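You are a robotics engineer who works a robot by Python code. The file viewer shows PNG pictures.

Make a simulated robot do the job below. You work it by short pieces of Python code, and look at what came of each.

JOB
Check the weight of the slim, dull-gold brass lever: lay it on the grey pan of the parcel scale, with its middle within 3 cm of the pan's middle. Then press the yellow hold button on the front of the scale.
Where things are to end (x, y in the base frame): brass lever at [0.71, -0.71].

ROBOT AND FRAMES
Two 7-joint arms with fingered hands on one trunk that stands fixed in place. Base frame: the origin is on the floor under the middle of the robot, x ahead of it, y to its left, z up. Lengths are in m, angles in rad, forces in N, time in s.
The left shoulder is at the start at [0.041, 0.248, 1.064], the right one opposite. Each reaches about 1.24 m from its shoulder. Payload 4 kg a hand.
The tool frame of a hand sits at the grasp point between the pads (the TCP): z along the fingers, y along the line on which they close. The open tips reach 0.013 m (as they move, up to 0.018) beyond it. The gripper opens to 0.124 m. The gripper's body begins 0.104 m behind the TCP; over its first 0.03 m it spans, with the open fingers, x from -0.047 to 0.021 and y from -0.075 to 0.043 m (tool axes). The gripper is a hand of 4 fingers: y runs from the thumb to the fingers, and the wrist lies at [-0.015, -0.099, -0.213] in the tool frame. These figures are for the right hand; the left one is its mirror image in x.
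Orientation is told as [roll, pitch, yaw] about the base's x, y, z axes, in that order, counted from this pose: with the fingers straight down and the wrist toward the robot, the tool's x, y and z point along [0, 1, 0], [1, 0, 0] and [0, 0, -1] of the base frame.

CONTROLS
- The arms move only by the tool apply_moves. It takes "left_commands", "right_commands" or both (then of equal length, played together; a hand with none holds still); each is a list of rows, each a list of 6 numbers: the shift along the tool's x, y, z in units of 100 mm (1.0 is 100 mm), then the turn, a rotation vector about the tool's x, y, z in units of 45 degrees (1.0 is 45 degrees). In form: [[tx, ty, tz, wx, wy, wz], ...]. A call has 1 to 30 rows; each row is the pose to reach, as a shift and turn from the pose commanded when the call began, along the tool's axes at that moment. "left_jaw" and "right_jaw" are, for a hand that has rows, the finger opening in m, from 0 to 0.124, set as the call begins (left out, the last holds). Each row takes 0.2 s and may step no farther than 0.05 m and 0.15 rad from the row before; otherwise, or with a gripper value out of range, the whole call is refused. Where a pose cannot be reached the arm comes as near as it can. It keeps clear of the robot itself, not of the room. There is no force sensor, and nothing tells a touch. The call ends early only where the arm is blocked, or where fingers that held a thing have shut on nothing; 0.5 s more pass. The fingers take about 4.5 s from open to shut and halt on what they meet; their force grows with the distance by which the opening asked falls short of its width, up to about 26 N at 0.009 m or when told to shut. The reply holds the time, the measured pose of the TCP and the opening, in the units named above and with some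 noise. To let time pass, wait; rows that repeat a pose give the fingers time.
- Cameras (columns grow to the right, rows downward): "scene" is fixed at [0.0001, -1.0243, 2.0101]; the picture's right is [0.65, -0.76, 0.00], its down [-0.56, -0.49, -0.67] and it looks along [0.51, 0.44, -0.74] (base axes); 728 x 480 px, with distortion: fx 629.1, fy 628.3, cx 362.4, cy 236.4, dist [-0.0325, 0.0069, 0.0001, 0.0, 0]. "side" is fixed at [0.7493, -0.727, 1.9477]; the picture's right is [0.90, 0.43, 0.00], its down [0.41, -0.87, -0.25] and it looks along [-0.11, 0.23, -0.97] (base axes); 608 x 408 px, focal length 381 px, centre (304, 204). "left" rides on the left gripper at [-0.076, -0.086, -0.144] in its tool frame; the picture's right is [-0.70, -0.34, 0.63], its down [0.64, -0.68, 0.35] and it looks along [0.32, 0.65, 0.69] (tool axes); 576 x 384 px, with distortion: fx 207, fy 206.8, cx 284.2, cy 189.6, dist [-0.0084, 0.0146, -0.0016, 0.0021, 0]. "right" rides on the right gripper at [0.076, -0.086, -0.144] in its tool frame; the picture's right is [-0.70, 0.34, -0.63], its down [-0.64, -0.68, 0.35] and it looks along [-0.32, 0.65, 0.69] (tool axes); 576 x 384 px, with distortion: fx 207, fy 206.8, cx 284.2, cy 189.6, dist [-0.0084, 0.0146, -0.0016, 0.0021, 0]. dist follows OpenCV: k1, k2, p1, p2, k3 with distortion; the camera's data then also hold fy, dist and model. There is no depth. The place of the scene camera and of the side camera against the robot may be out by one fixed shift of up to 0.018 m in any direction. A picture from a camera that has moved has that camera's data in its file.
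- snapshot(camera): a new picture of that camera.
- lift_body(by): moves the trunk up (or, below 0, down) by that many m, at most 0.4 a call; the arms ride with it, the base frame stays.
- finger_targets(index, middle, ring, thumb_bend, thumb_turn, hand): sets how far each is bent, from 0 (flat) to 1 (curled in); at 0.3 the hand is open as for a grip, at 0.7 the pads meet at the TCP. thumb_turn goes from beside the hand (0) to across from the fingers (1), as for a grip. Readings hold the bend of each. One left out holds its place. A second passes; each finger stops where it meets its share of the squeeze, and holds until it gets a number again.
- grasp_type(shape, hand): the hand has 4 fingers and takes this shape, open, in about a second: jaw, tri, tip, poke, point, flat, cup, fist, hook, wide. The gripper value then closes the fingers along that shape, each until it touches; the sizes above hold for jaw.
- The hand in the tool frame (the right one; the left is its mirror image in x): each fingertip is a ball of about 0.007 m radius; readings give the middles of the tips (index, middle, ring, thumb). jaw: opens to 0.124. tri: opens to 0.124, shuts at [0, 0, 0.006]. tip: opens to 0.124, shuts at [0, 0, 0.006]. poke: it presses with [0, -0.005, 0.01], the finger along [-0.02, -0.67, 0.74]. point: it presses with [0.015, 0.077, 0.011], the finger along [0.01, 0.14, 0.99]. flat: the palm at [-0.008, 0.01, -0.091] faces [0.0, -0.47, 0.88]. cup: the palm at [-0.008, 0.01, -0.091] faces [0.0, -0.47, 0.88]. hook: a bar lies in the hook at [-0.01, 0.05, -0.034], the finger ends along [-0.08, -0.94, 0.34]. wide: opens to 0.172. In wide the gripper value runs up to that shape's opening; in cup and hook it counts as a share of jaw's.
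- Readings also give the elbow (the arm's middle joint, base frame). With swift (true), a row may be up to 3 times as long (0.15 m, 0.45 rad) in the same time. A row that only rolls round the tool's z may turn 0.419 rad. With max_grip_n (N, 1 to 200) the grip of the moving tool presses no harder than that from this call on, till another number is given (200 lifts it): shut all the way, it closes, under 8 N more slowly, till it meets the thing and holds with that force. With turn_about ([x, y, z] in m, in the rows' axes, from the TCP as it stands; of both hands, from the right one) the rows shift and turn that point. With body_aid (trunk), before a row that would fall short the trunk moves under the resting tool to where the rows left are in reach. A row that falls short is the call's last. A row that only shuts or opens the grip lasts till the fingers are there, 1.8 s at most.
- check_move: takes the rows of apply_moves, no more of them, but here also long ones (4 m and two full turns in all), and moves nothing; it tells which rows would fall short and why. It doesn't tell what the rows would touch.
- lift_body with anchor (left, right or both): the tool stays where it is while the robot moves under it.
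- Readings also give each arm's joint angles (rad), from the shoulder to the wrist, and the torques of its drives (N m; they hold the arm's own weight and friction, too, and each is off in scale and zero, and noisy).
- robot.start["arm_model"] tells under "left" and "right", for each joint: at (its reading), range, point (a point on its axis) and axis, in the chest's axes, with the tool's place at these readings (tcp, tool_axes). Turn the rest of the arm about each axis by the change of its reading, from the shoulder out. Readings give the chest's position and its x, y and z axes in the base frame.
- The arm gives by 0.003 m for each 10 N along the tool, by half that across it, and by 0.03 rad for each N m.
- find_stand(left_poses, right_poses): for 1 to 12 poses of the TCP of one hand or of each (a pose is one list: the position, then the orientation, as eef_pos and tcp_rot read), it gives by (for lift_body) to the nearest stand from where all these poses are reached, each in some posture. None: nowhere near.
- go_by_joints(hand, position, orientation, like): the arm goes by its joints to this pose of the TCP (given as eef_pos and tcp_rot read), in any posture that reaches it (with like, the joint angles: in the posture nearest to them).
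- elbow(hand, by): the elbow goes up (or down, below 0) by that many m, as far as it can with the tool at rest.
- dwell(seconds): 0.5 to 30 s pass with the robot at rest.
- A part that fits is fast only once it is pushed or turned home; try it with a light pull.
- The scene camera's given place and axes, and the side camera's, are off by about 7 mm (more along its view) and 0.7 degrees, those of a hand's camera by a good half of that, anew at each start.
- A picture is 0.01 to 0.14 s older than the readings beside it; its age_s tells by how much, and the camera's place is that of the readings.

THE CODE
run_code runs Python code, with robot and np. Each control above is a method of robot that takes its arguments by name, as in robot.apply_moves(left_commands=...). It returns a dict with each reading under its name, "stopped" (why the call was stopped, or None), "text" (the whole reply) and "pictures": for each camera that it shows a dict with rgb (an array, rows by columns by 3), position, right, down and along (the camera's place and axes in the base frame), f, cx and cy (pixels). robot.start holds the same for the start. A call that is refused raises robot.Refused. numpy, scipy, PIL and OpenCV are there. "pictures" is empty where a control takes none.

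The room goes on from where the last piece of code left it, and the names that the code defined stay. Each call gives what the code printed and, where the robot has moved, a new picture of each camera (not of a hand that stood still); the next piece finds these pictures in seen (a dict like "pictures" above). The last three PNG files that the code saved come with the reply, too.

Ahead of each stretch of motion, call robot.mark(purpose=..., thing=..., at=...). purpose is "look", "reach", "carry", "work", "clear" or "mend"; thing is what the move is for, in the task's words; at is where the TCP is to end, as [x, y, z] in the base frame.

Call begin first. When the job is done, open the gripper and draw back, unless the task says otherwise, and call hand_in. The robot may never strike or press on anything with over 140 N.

Request:
begin()

```text
The code runs in /workdir/runs/start0.
clock: 0.0
left_eef_pos: [0.722, -0.1102, 1.2031]
left_tcp_rot: [-0.001, 0.001, 0.002]
left_opening: 0.1233
left_shape: jaw
left_bend: [0.3, 0.3, 0.3, 0.3, 0.98]
left_fingertips: [[-0.0076, 0.0694, 0.0054], [0.009, 0.0686, 0.0055], [0.0262, 0.0698, 0.001], [-0.0004, -0.0689, 0.0011]]
left_joint angles: [1.854, 0.166, -1.0, 1.576, 1.012, -1.984, 1.141]
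left_joint torques: [49.81, -1.5, 19.11, 1.5, -1.42, 0.39, -0.27]
left_elbow: [0.5534, 0.3016, 1.1487]
right_eef_pos: [0.4213, -0.5567, 1.1239]
right_tcp_rot: [0.0, 0.002, 0.001]
right_opening: 0.1237
right_shape: jaw
right_bend: [0.3, 0.3, 0.3, 0.3, 0.98]
right_fingertips: [[0.0081, 0.0682, 0.0048], [-0.009, 0.0688, 0.0047], [-0.0264, 0.0697, -0.0003], [0.0007, -0.0685, 0.0009]]
right_joint angles: [0.253, 1.342, 0.805, 2.236, 1.564, -1.887, 0.517]
right_joint torques: [18.11, 26.7, 9.8, -3.6, -0.47, 0.03, -0.35]
right_elbow: [0.0758, -0.7603, 0.9735]
trunk travel left (down, up): [-0.227, 0.251]
chest position: [0.0057, -0.0043, 1.0685]
chest axes: [[0.9879, 0.0004, -0.1548], [0.0002, 1.0, 0.0042], [0.1548, -0.0042, 0.9879]]
at 0 s; pictures: scene, right, left, side
```

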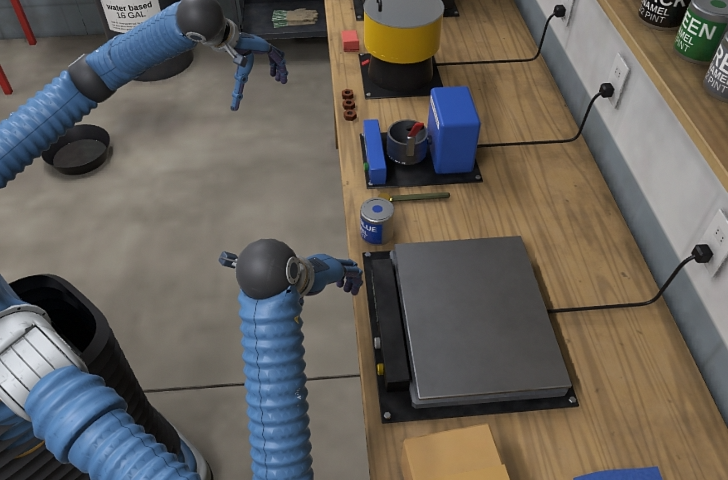

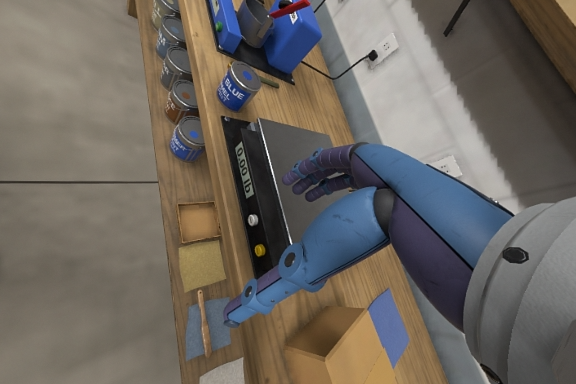

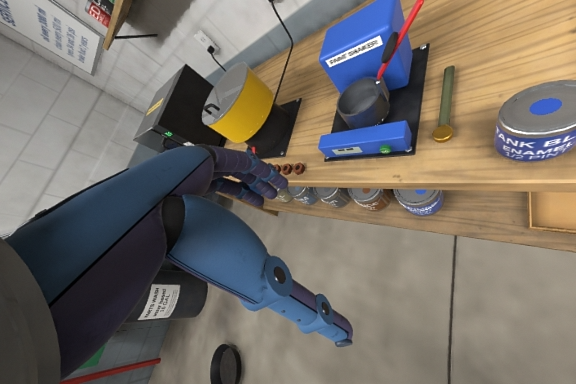

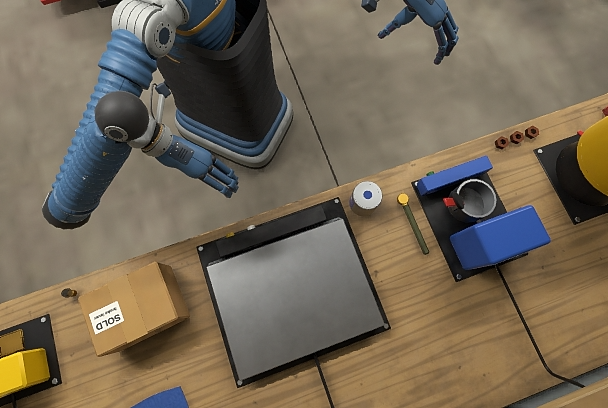

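```python
from PIL import Image
import cv2, json
S=robot.start
print(S.keys())
for k,v in S.items():
    if k not in('pictures','text'): print(k, v)
P=S['pictures']
for c,p in P.items():
    print(c,{k:(v if k!='rgb' else v.shape) for k,v in p.items()})
def crop(p,box,s,name):
    im=Image.fromarray(p['rgb']).crop(box)
    im=im.resize((im.width*s,im.height*s),Image.BICUBIC); im.save(name)
crop(P['side'],(330,150,490,290),7,'a.png')
crop(P['scene'],(340,160,480,260),8,'b.png')
crop(P['left'],(400,40,576,200),6,'c.png')
```

```text
dict_keys(['stopped', 'text', 'clock', 'left_eef_pos', 'left_tcp_rot', 'left_opening', 'left_shape', 'left_bend', 'left_fingertips', 'left_joint angles', 'left_joint torques', 'left_elbow', 'right_eef_pos', 'right_tcp_rot', 'right_opening', 'right_shape', 'right_bend', 'right_fingertips', 'right_joint angles', 'right_joint torques', 'right_elbow', 'trunk travel left (down, up)', 'chest position', 'chest axes', 'pictures', 'arm_model'])
stopped None
clock 0.0
left_eef_pos [0.722, -0.1102, 1.2031]
left_tcp_rot [-0.001, 0.001, 0.002]
left_opening 0.1233
left_shape jaw
left_bend [0.3, 0.3, 0.3, 0.3, 0.98]
left_fingertips [[-0.0076, 0.0694, 0.0054], [0.009, 0.0686, 0.0055], [0.0262, 0.0698, 0.001], [-0.0004, -0.0689, 0.0011]]
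left_joint angles [1.854, 0.166, -1.0, 1.576, 1.012, -1.984, 1.141]
left_joint torques [49.81, -1.5, 19.11, 1.5, -1.42, 0.39, -0.27]
left_elbow [0.5534, 0.3016, 1.1487]
right_eef_pos [0.4213, -0.5567, 1.1239]
right_tcp_rot [0.0, 0.002, 0.001]
right_opening 0.1237
right_shape jaw
right_bend [0.3, 0.3, 0.3, 0.3, 0.98]
right_fingertips [[0.0081, 0.0682, 0.0048], [-0.009, 0.0688, 0.0047], [-0.0264, 0.0697, -0.0003], [0.0007, -0.0685, 0.0009]]
right_joint angles [0.253, 1.342, 0.805, 2.236, 1.564, -1.887, 0.517]
right_joint torques [18.11, 26.7, 9.8, -3.6, -0.47, 0.03, -0.35]
right_elbow [0.0758, -0.7603, 0.9735]
trunk travel left (down, up) [-0.227, 0.251]
chest position [0.0057, -0.0043, 1.0685]
chest axes [[0.9879, 0.0004, -0.1548], [0.0002, 1.0, 0.0042], [0.1548, -0.0042, 0.9879]]
arm_model {'left': {'at': [1.85284, 0.16546, -0.99938, 1.57656, 1.01159, -1.98479, 1.14162], 'range': [[-1.15192, 2.96706], [-0.40143, 2.56563], [-2.56563, 2.56563], [0.03491, 2.51327], [-2.86234, 2.86234], [-2.00713, 2.00713], [-3.00197, 3.00197]], 'point': [[0.0352, 0.1672, 0.0008], [0.0352, 0.2525, 0.0004], [0.1829, 0.2783, 0.0438], [0.5266, 0.3082, 0.1655], [0.5572, 0.1869, 0.2617], [0.5487, -0.0835, 0.4444], [0.5883, -0.0838, 0.4063]], 'axis': [[-0.0006, -1.0, 0.0041], [-0.2825, 0.0041, 0.9593], [-0.9463, -0.1653, -0.2779], [0.3227, -0.5369, -0.7795], [0.0259, 0.8282, -0.5598], [-0.6308, -0.4209, -0.6519], [-0.7204, 0.0055, 0.6936]], 'slides': [False, False, False, False, False, False, False], 'tcp': [0.6802, -0.1, 0.2497], 'tool_axes': [[0.0003, 1.0, -0.0076], [0.9875, 0.0009, 0.1579], [0.1579, -0.0076, -0.9874]]}, 'right': {'at': [0.25377, 1.34146, 0.80529, 2.23646, 1.56329, -1.88635, 0.51732], 'range': [[-1.15192, 2.96706], [-0.40143, 2.56563], [-2.56563, 2.56563], [0.03491, 2.51327], [-2.86234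, 2.86234], [-2.00713, 2.00713], [-3.00197, 3.00197]], 'point': [[0.035, -0.1583, 0.0021], [0.0349, -0.2436, 0.0025], [0.0439, -0.3957, -0.0312], [0.0827, -0.7564, -0.0784], [0.1493, -0.715, 0.0587], [0.2637, -0.5597, 0.322], [0.3033, -0.5601, 0.2839]], 'axis': [[-0.0006, -1.0, 0.0041], [-0.9669, -0.0004, -0.2552], [0.0574, -0.9748, -0.2157], [-0.8694, -0.155, 0.4691], [0.3505, 0.4756, 0.8068], [0.3417, -0.867, 0.3627], [0.7202, -0.0064, -0.6937]], 'slides': [False, False, False, False, False, False, False], 'tcp': [0.3951, -0.5464, 0.127], 'tool_axes': [[0.0016, 1.0, -0.0075], [0.9875, -0.0004, 0.1577], [0.1577, -0.0077, -0.9875]]}}
scene {'position': array([ 1.0000e-04, -1.0243e+00,  2.0101e+00]), 'right': array([ 0.6538, -0.7567,  0.    ]), 'down': array([-0.5619, -0.4854, -0.6698]), 'along': array([ 0.5069,  0.4379, -0.7425]), 'f': 629.1, 'cx': 362.4, 'cy': 236.4, 'fy': 628.3, 'dist': array([-0.0325,  0.0069,  0.0001,  0.    ,  0.    ]), 'model': 'radial', 'age_s': 0.055, 'rgb': (480, 728, 3)}
right {'position': array([ 0.3352, -0.4814,  1.2687]), 'right': array([ 0.3386, -0.6972,  0.6319]), 'down': array([-0.6817, -0.6447, -0.346 ]), 'along': array([ 0.6486, -0.3136, -0.6935]), 'f': 207.0, 'cx': 284.2, 'cy': 189.6, 'fy': 206.8, 'dist': array([-0.0084,  0.0146, -0.0016,  0.0021,  0.    ]), 'model': 'radial', 'age_s': 0.035, 'rgb': (384, 576, 3)}
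left {'position': array([ 0.6365, -0.1883,  1.3472]), 'right': array([-0.3361, -0.6957, -0.6348]), 'down': array([-0.6829,  0.6441, -0.3444]), 'along': array([ 0.6486,  0.3178, -0.6916]), 'f': 207.0, 'cx': 284.2, 'cy': 189.6, 'fy': 206.8, 'dist': array([-0.0084,  0.0146, -0.0016,  0.0021,  0.    ]), 'model': 'radial', 'age_s': 0.022, 'rgb': (384, 576, 3)}
side {'position': array([ 0.7493, -0.727 ,  1.9477]), 'right': array([0.9041, 0.4273, 0.    ]), 'down': array([ 0.4135, -0.8749, -0.252 ]), 'along': array([-0.1077,  0.2279, -0.9677]), 'f': 380.6, 'cx': 304.0, 'cy': 204.0, 'age_s': 0.092, 'rgb': (408, 608, 3)}
at 0 s; pictures: a.png, b.png, c.png
```

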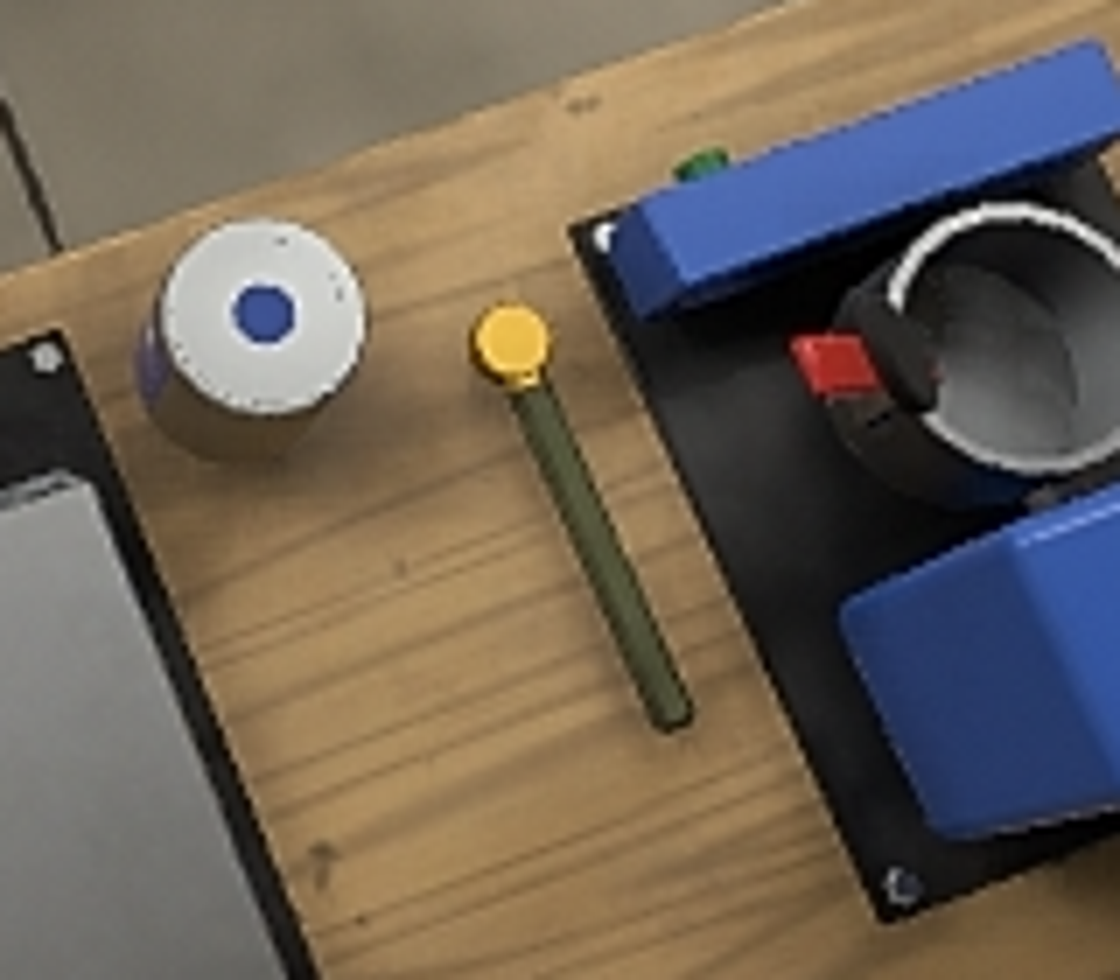

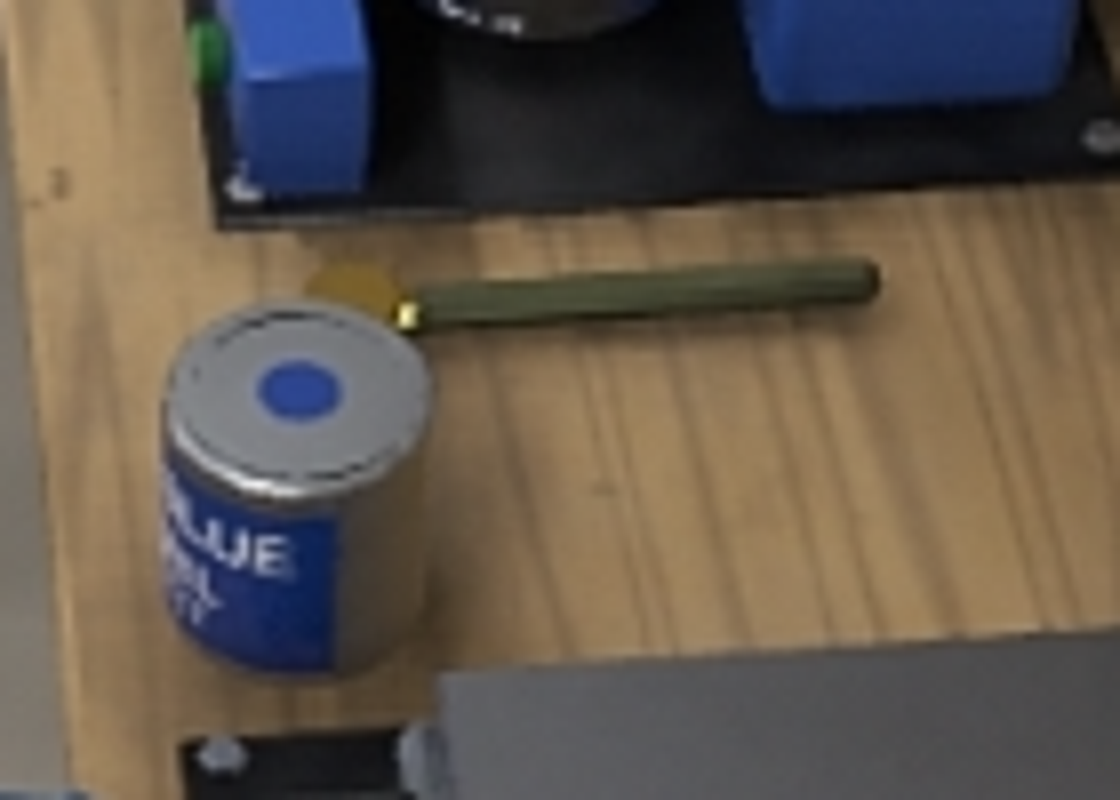

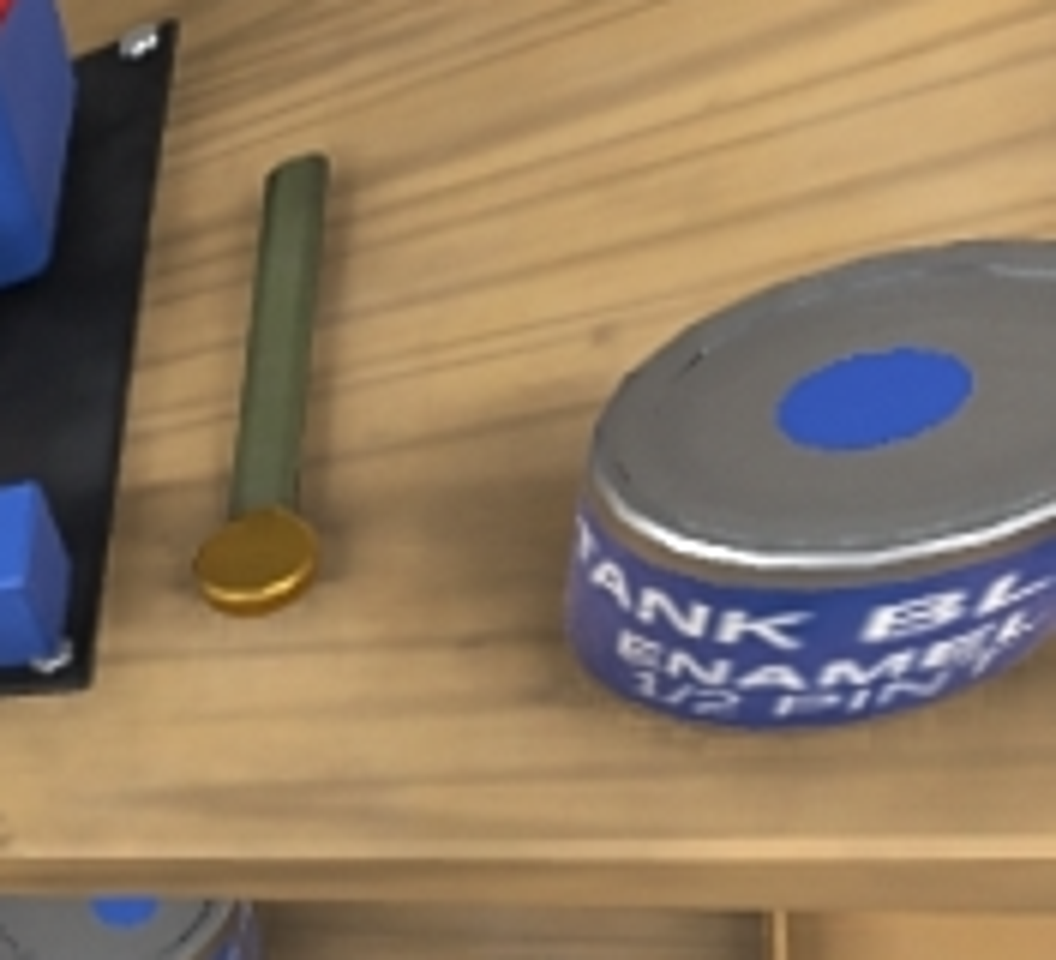

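```python
crop(P['side'],(0,250,210,408),6,'a.png')
crop(P['side'],(0,0,608,408),2,'b.png')
crop(P['right'],(140,0,460,384),3,'c.png')
```

```text
at 0 s; pictures: a.png, b.png, c.png
```

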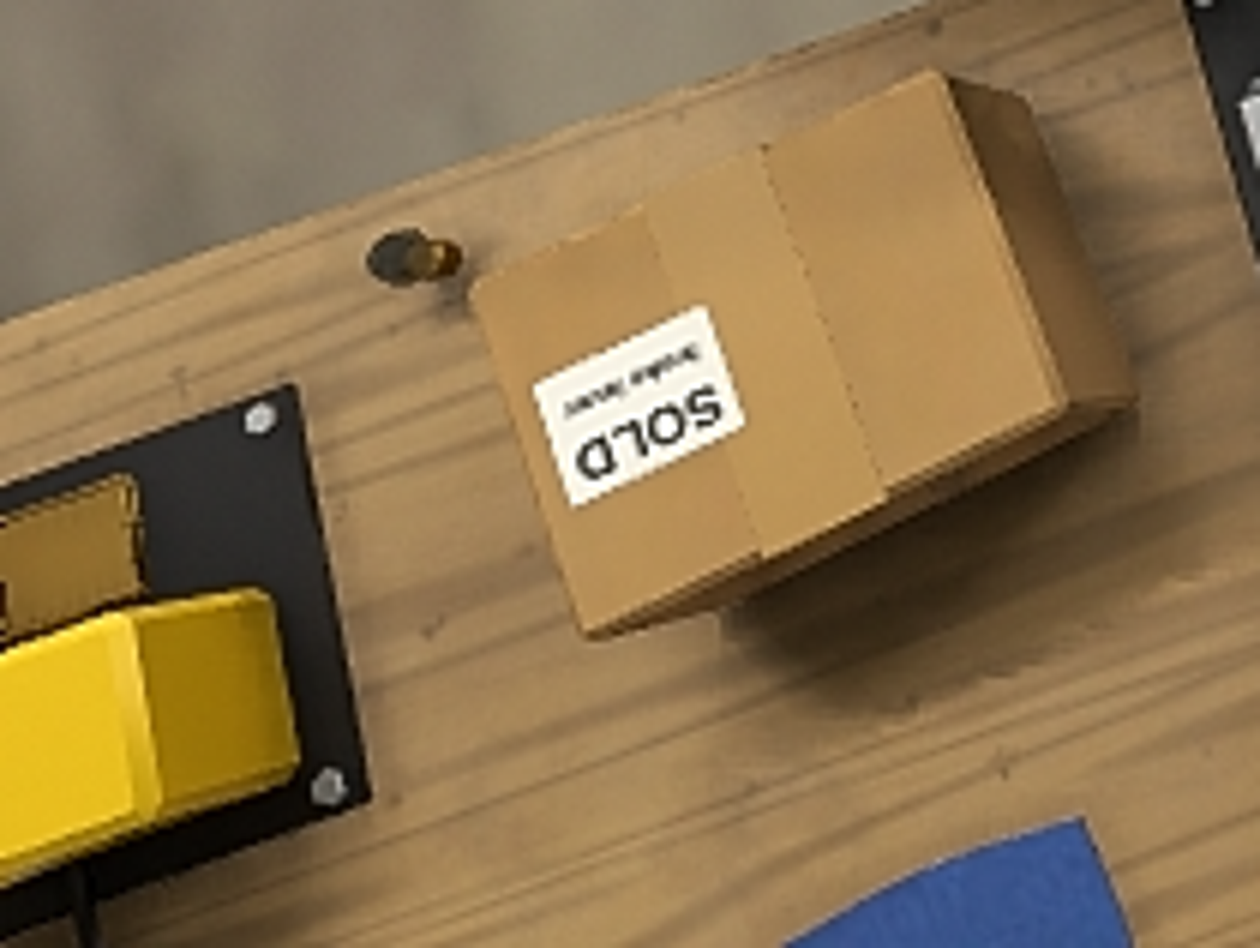

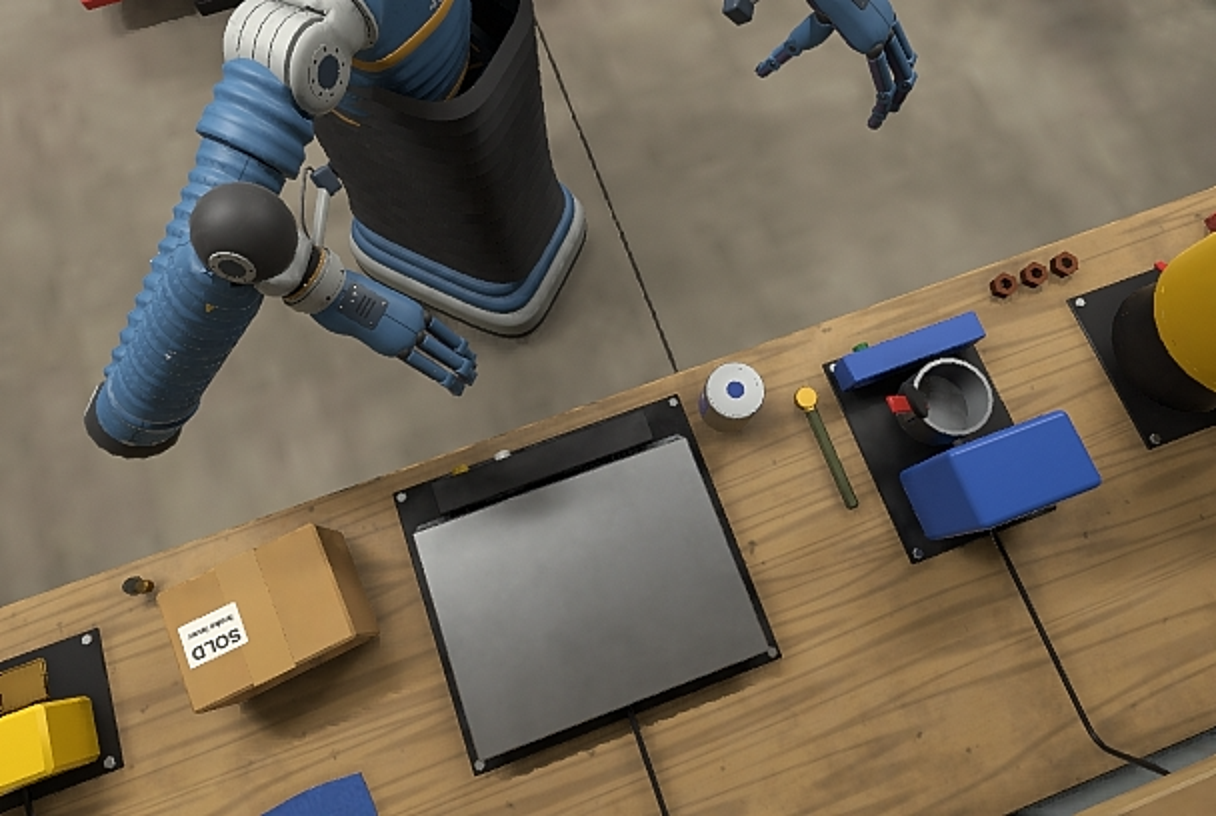

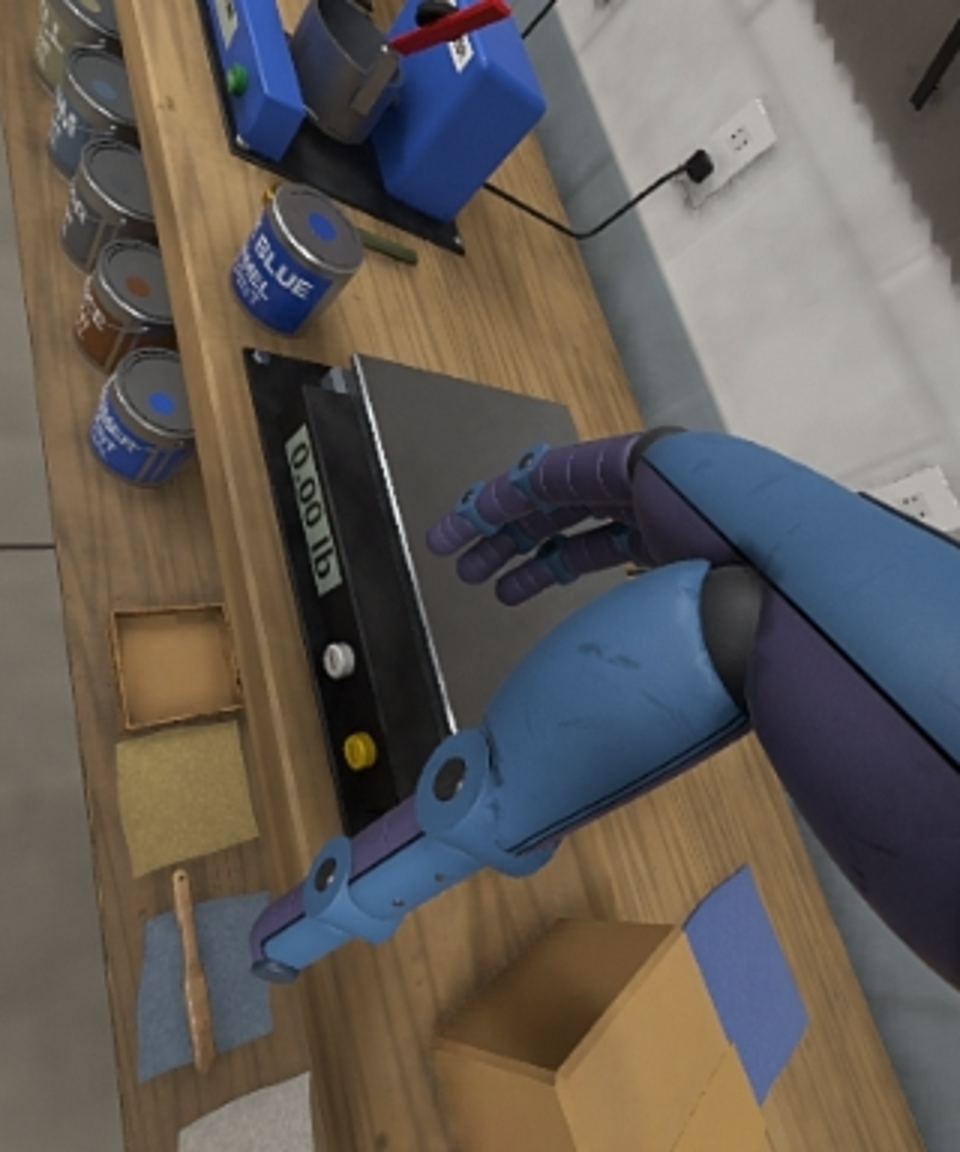

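```python
from PIL import ImageDraw
def gcrop(p,box,s,name,step=10,pts=None):
    im=Image.fromarray(p['rgb']).crop(box)
    im=im.resize((im.width*s,im.height*s),Image.BICUBIC)
    d=ImageDraw.Draw(im)
    for x in range((box[0]//step+1)*step,box[2],step):
        X=(x-box[0]+0.5)*s; d.line([(X,0),(X,8)],fill=(255,0,0)); d.text((X+2,8),str(x),fill=(255,0,0))
    for y in range((box[1]//step+1)*step,box[3],step):
        Y=(y-box[1]+0.5)*s; d.line([(0,Y),(8,Y)],fill=(255,0,0)); d.text((10,Y-5),str(y),fill=(255,0,0))
    if pts is not None:
        for q in pts:
            X=(q[0]-box[0]+0.5)*s;Y=(q[1]-box[1]+0.5)*s
            d.ellipse([X-3,Y-3,X+3,Y+3],outline=(0,255,0))
    im.save(name)
gcrop(P['side'],(180,180,410,400),5,'a.png')
gcrop(P['scene'],(350,220,590,435),5,'b.png')
gcrop(P['right'],(205,50,345,290),5,'c.png')
```

```text
at 0 s; pictures: a.png, b.png, c.png
```

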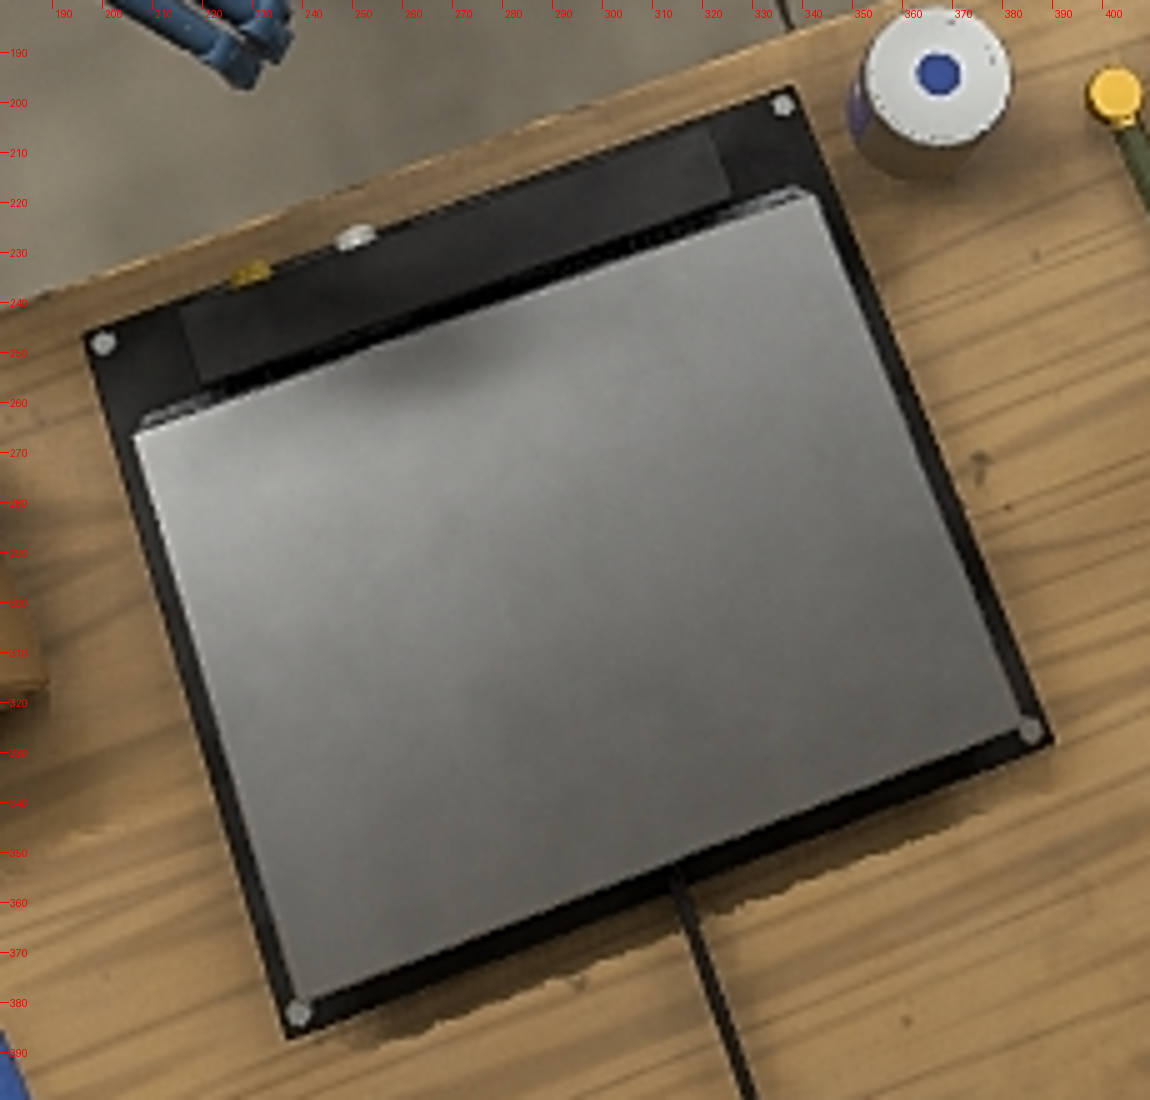

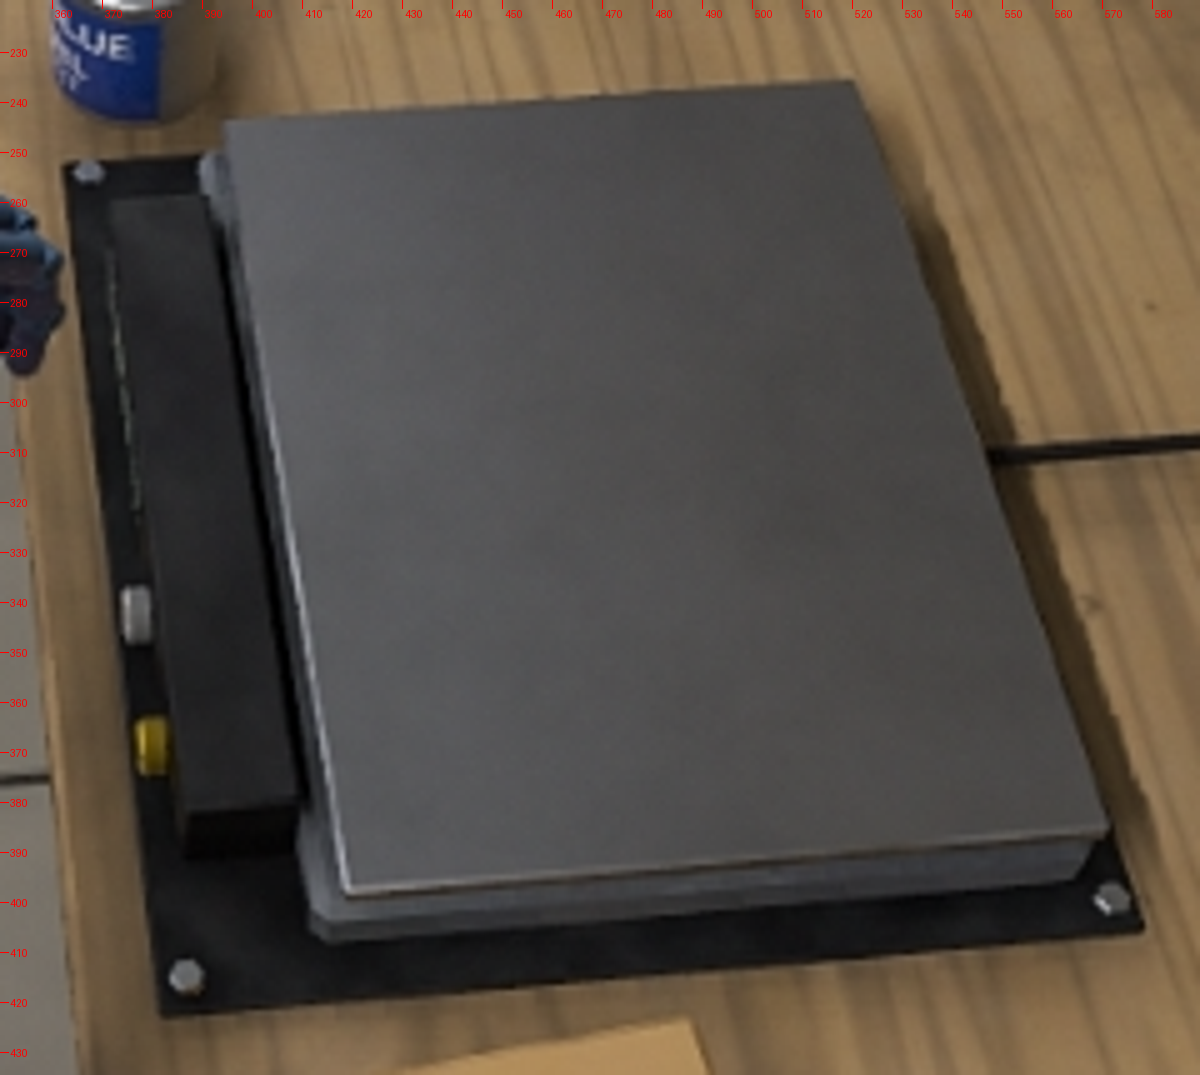

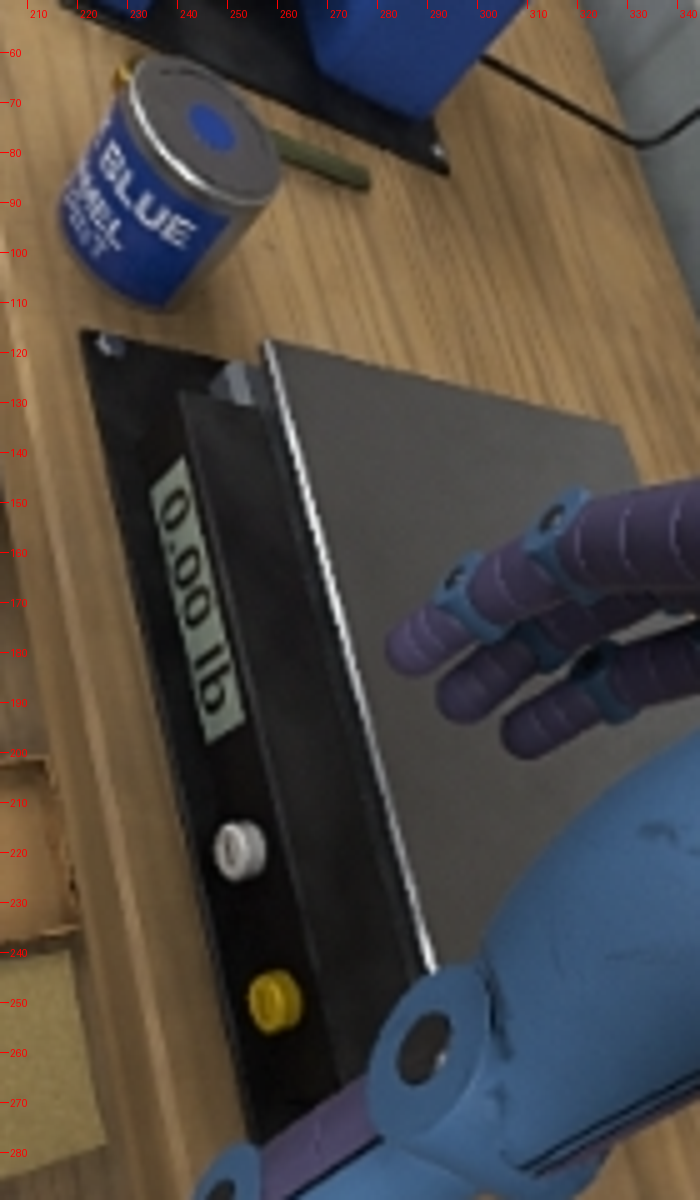

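```python
from scipy.spatial.transform import Rotation as Rot
from scipy.optimize import least_squares
def camR(p):
    M=np.array([p['right'],p['down'],p['along']],float)
    U,_,Vt=np.linalg.svd(M); return U@Vt
def Kd(p):
    K=np.array([[p['f'],0,p['cx']],[0,p.get('fy',p['f']),p['cy']],[0,0,1.]])
    return K,np.array(p.get('dist',np.zeros(5)),float)
def proj(p,X,dc=None):
    R=camR(p);c=np.array(p['position'],float)
    X=np.atleast_2d(np.array(X,float))
    Y=(X-c)@R.T
    if dc is not None:
        Y=Rot.from_rotvec(dc[3:]).apply(Y-dc[:3])
    K,d=Kd(p)
    x=Y[:,0]/Y[:,2];y=Y[:,1]/Y[:,2];r2=x*x+y*y
    k=1+d[0]*r2+d[1]*r2**2+d[4]*r2**3
    xd=x*k+2*d[2]*x*y+d[3]*(r2+2*x*x); yd=y*k+d[2]*(r2+2*y*y)+2*d[3]*x*y
    return np.c_[K[0,0]*xd+K[0,2],K[1,1]*yd+K[1,2]]
def ray(p,uv,dc=None):
    K,d=Kd(p)
    n=cv2.undistortPointsIter(np.array([[uv]],float),K,d,None,None,(3,100,1e-10))[0,0]
    v=np.array([n[0],n[1],1.]);o=np.zeros(3)
    if dc is not None:
        v=Rot.from_rotvec(dc[3:]).inv().apply(v);o=dc[:3]
    R=camR(p)
    v=R.T@v
    return np.array(p['position'])+R.T@o,v/np.linalg.norm(v)
def onz(p,uv,z,dc=None):
    o,v=ray(p,uv,dc);return o+v*(z-o[2])/v[2]
def tri(rays):
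    A=np.zeros((3,3));b=np.zeros(3)
    for o,v in rays:
        M=np.eye(3)-np.outer(v,v);A+=M;b+=M@o
    X=np.linalg.solve(A,b)
    return X,[np.linalg.norm(np.cross(X-o,v)) for o,v in rays]
def px(box,s,x,y): return (box[0]+x/s-0.5,box[1]+y/s-0.5)
sd=lambda x,y:px((180,180),5,x,y); sc=lambda x,y:px((350,220),5,x,y); rt=lambda x,y:px((205,50),5,x,y)
sd2=lambda x,y:px((330,150),7,x,y); sc2=lambda x,y:px((340,160),8,x,y); lf2=lambda x,y:px((400,40),6,x,y)
rt3=lambda x,y:px((140,0),3,x,y)
obs={
'panFL':{'side':sd(815,196),'scene':sc(226,122),'right':rt(268,340)},
'panFR':{'side':sd(134,436),'scene':sc(347,891)},
'panBL':{'side':sd(1027,722),'scene':sc(853,80),'right':rt(622,427)},
'panBR':{'side':sd(297,1003),'scene':sc(1108,827)},
'boltFL':{'side':sd(783,104),'scene':sc(88,170),'right':rt(111,343)},
'boltFR':{'side':sd(104,344),'scene':sc(186,973)},
'boltBR':{'side':sd(299,1014),'scene':sc(1112,897)},
'baseFL':{'side':sd(794,85),'scene':sc(63,162),'right':rt(80,329)},
'baseFR':{'side':sd(82,335),'scene':sc(160,1017)},
'baseBR':{'side':sd(287,1040),'scene':sc(1145,928)},
'yellow':{'side':sd(250,273),'scene':sc(152,746),'right':rt(275,1001)},
'white':{'side':sd(356,237),'scene':sc(137,615),'right':rt(240,851)},
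'can':{'side':sd2(264,313),'scene':sc2(300,391),'right':rt(212,127),'left':lf2(875,399)},
'head':{'side':sd2(512,339),'scene':sc2(354,288),'left':lf2(255,555)},
'tail':{'side':sd2(675,724),'scene':sc2(876,278),'left':lf2(298,166),'right':rt(368,181)},
'shFR':{'side':sd2(568,228),'scene':sc2(217,222),'left':lf2(92,688)},
'shboltFR':{'side':sd2(606,237),'scene':sc2(244,184),'left':lf2(52,655)},
'shboltBR':{'side':sd2(902,886),'scene':sc2(1103,134),'left':lf2(140,42),'right':rt(438,153)},
'shBR':{'side':sd2(884,924),'left':lf2(179,20),'right':rt(449,176)},
'knot':{'side':sd2(401,568),'scene':sc2(603,489),'left':lf2(600,333)},
'knot2':{'side':sd2(582,104),'scene':sc2(59,183),'right':rt3(166,103)},
}
for k,o in obs.items():
    X,e=tri([ray(P[c],uv) for c,uv in o.items()])
    print(k,X.round(4),np.round(e,4))
```

```text
panFL [ 0.7475 -0.4801  0.9541] [0.0057 0.0081 0.0039]
panFR [ 0.4829 -0.7484  0.9643] [0.0042 0.0042]
panBL [ 0.9516 -0.6798  0.955 ] [0.0065 0.0088 0.0046]
panBR [ 0.6836 -0.9476  0.9716] [0.0047 0.0047]
boltFL [ 0.7099 -0.4311  0.9176] [0.0053 0.0075 0.0036]
boltFR [ 0.4345 -0.7134  0.927 ] [0.004 0.004]
boltBR [ 0.6841 -0.9603  0.9324] [0.0051 0.0051]
baseFL [ 0.7104 -0.4162  0.9105] [0.0053 0.0083 0.0043]
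baseFR [ 0.4184 -0.7143  0.9174] [0.0039 0.0039]
baseBR [ 0.6841 -0.9752  0.9266] [0.0045 0.0045]
yellow [ 0.4925 -0.6449  0.9358] [0.0054 0.003  0.0032]
white [ 0.5339 -0.6031  0.9356] [0.0051 0.0037 0.0027]
can [ 0.7779 -0.401   0.9886] [0.0061 0.0091 0.0034 0.0052]
head [ 0.8739 -0.3434  0.9221] [0.0086 0.0088 0.0067]
tail [ 0.9905 -0.4588  0.9108] [0.0071 0.0111 0.0068 0.0028]
shFR [ 0.8774 -0.2862  0.9123] [0.0091 0.0091 0.0067]
shboltFR [ 0.8924 -0.2853  0.918 ] [0.0091 0.0091 0.0057]
shboltBR [ 1.0893 -0.4792  0.9131] [0.0086 0.0135 0.0072 0.0036]
shBR [ 1.0937 -0.4992  0.8993] [0.0027 0.0047 0.0037]
knot [ 0.8709 -0.4444  0.9056] [0.0085 0.0082 0.0058]
knot2 [ 0.8675 -0.231   0.902 ] [0.0057 0.0105 0.0052]
at 0 s; pictures: none, as the robot has not moved
```

```python
R0=np.array([[0,1,0],[1,0,0],[0,0,-1.]]).T
def toolR(rpy): return Rot.from_euler('xyz',rpy).as_matrix()@R0
def rpyof(R): return Rot.from_matrix(R@R0.T).as_euler('xyz')
def tips(r,h):
    return np.array(r[h+'_eef_pos'])+np.array(r[h+'_fingertips'])@toolR(r[h+'_tcp_rot']).T
TL=tips(S,'left');TR=tips(S,'right')
for c in P: print(c,proj(P[c],TL).round(1),proj(P[c],TR).round(1))
def multi(items,name):
    ims=[]
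    for (p,box,s,pts) in items:
        gcrop(p,box,s,'/tmp/t.png',pts=pts); ims.append(Image.open('/tmp/t.png').copy())
    W=sum(i.width for i in ims);H=max(i.height for i in ims)
    o=Image.new('RGB',(W,H));x=0
    for i in ims:o.paste(i,(x,0));x+=i.width
    o.save(name)
multi([(P['side'],(370,0,470,75),7,proj(P['side'],TL)),(P['side'],(190,145,250,210),7,proj(P['side'],TR))],'a.png')
multi([(P['scene'],(220,40,300,120),8,proj(P['scene'],TL)),(P['scene'],(310,245,375,305),8,proj(P['scene'],TR))],'b.png')
multi([(P['left'],(250,160,370,360),5,proj(P['left'],TL)),(P['right'],(210,150,330,350),5,proj(P['right'],TR))],'c.png')
```

```text
scene [[286.8  84.1]
 [281.4  81.5]
 [276.2  76.8]
 [237.8 109.7]] [[339.9 287.5]
 [347.3 292.3]
 [355.  295.5]
 [287.8 337.9]]
right [[  106.6  -462.5]
 [   74.3  -535.2]
 [   32.2  -654.5]
 [ -602.1 -1812.2]] [[288.3 180.3]
 [299.1 190. ]
 [312.8 197.9]
 [232.8 320.7]]
left [[278.5 181.6]
 [268.6 191.9]
 [255.4 199.5]
 [334.  324.2]] [[-1.431513e+05  1.725100e+04]
 [-1.033050e+05  1.479470e+04]
 [-5.834960e+04  1.000750e+04]
 [-1.683700e+03  4.990000e+01]]
side [[436.1  59.5]
 [438.2  53.6]
 [442.   46.6]
 [380.9  33.4]] [[234.6 180.1]
 [231.4 186.6]
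 [227.7 192.8]
 [180.5 158.3]]
at 0 s; pictures: b.png, t.png, c.png
```

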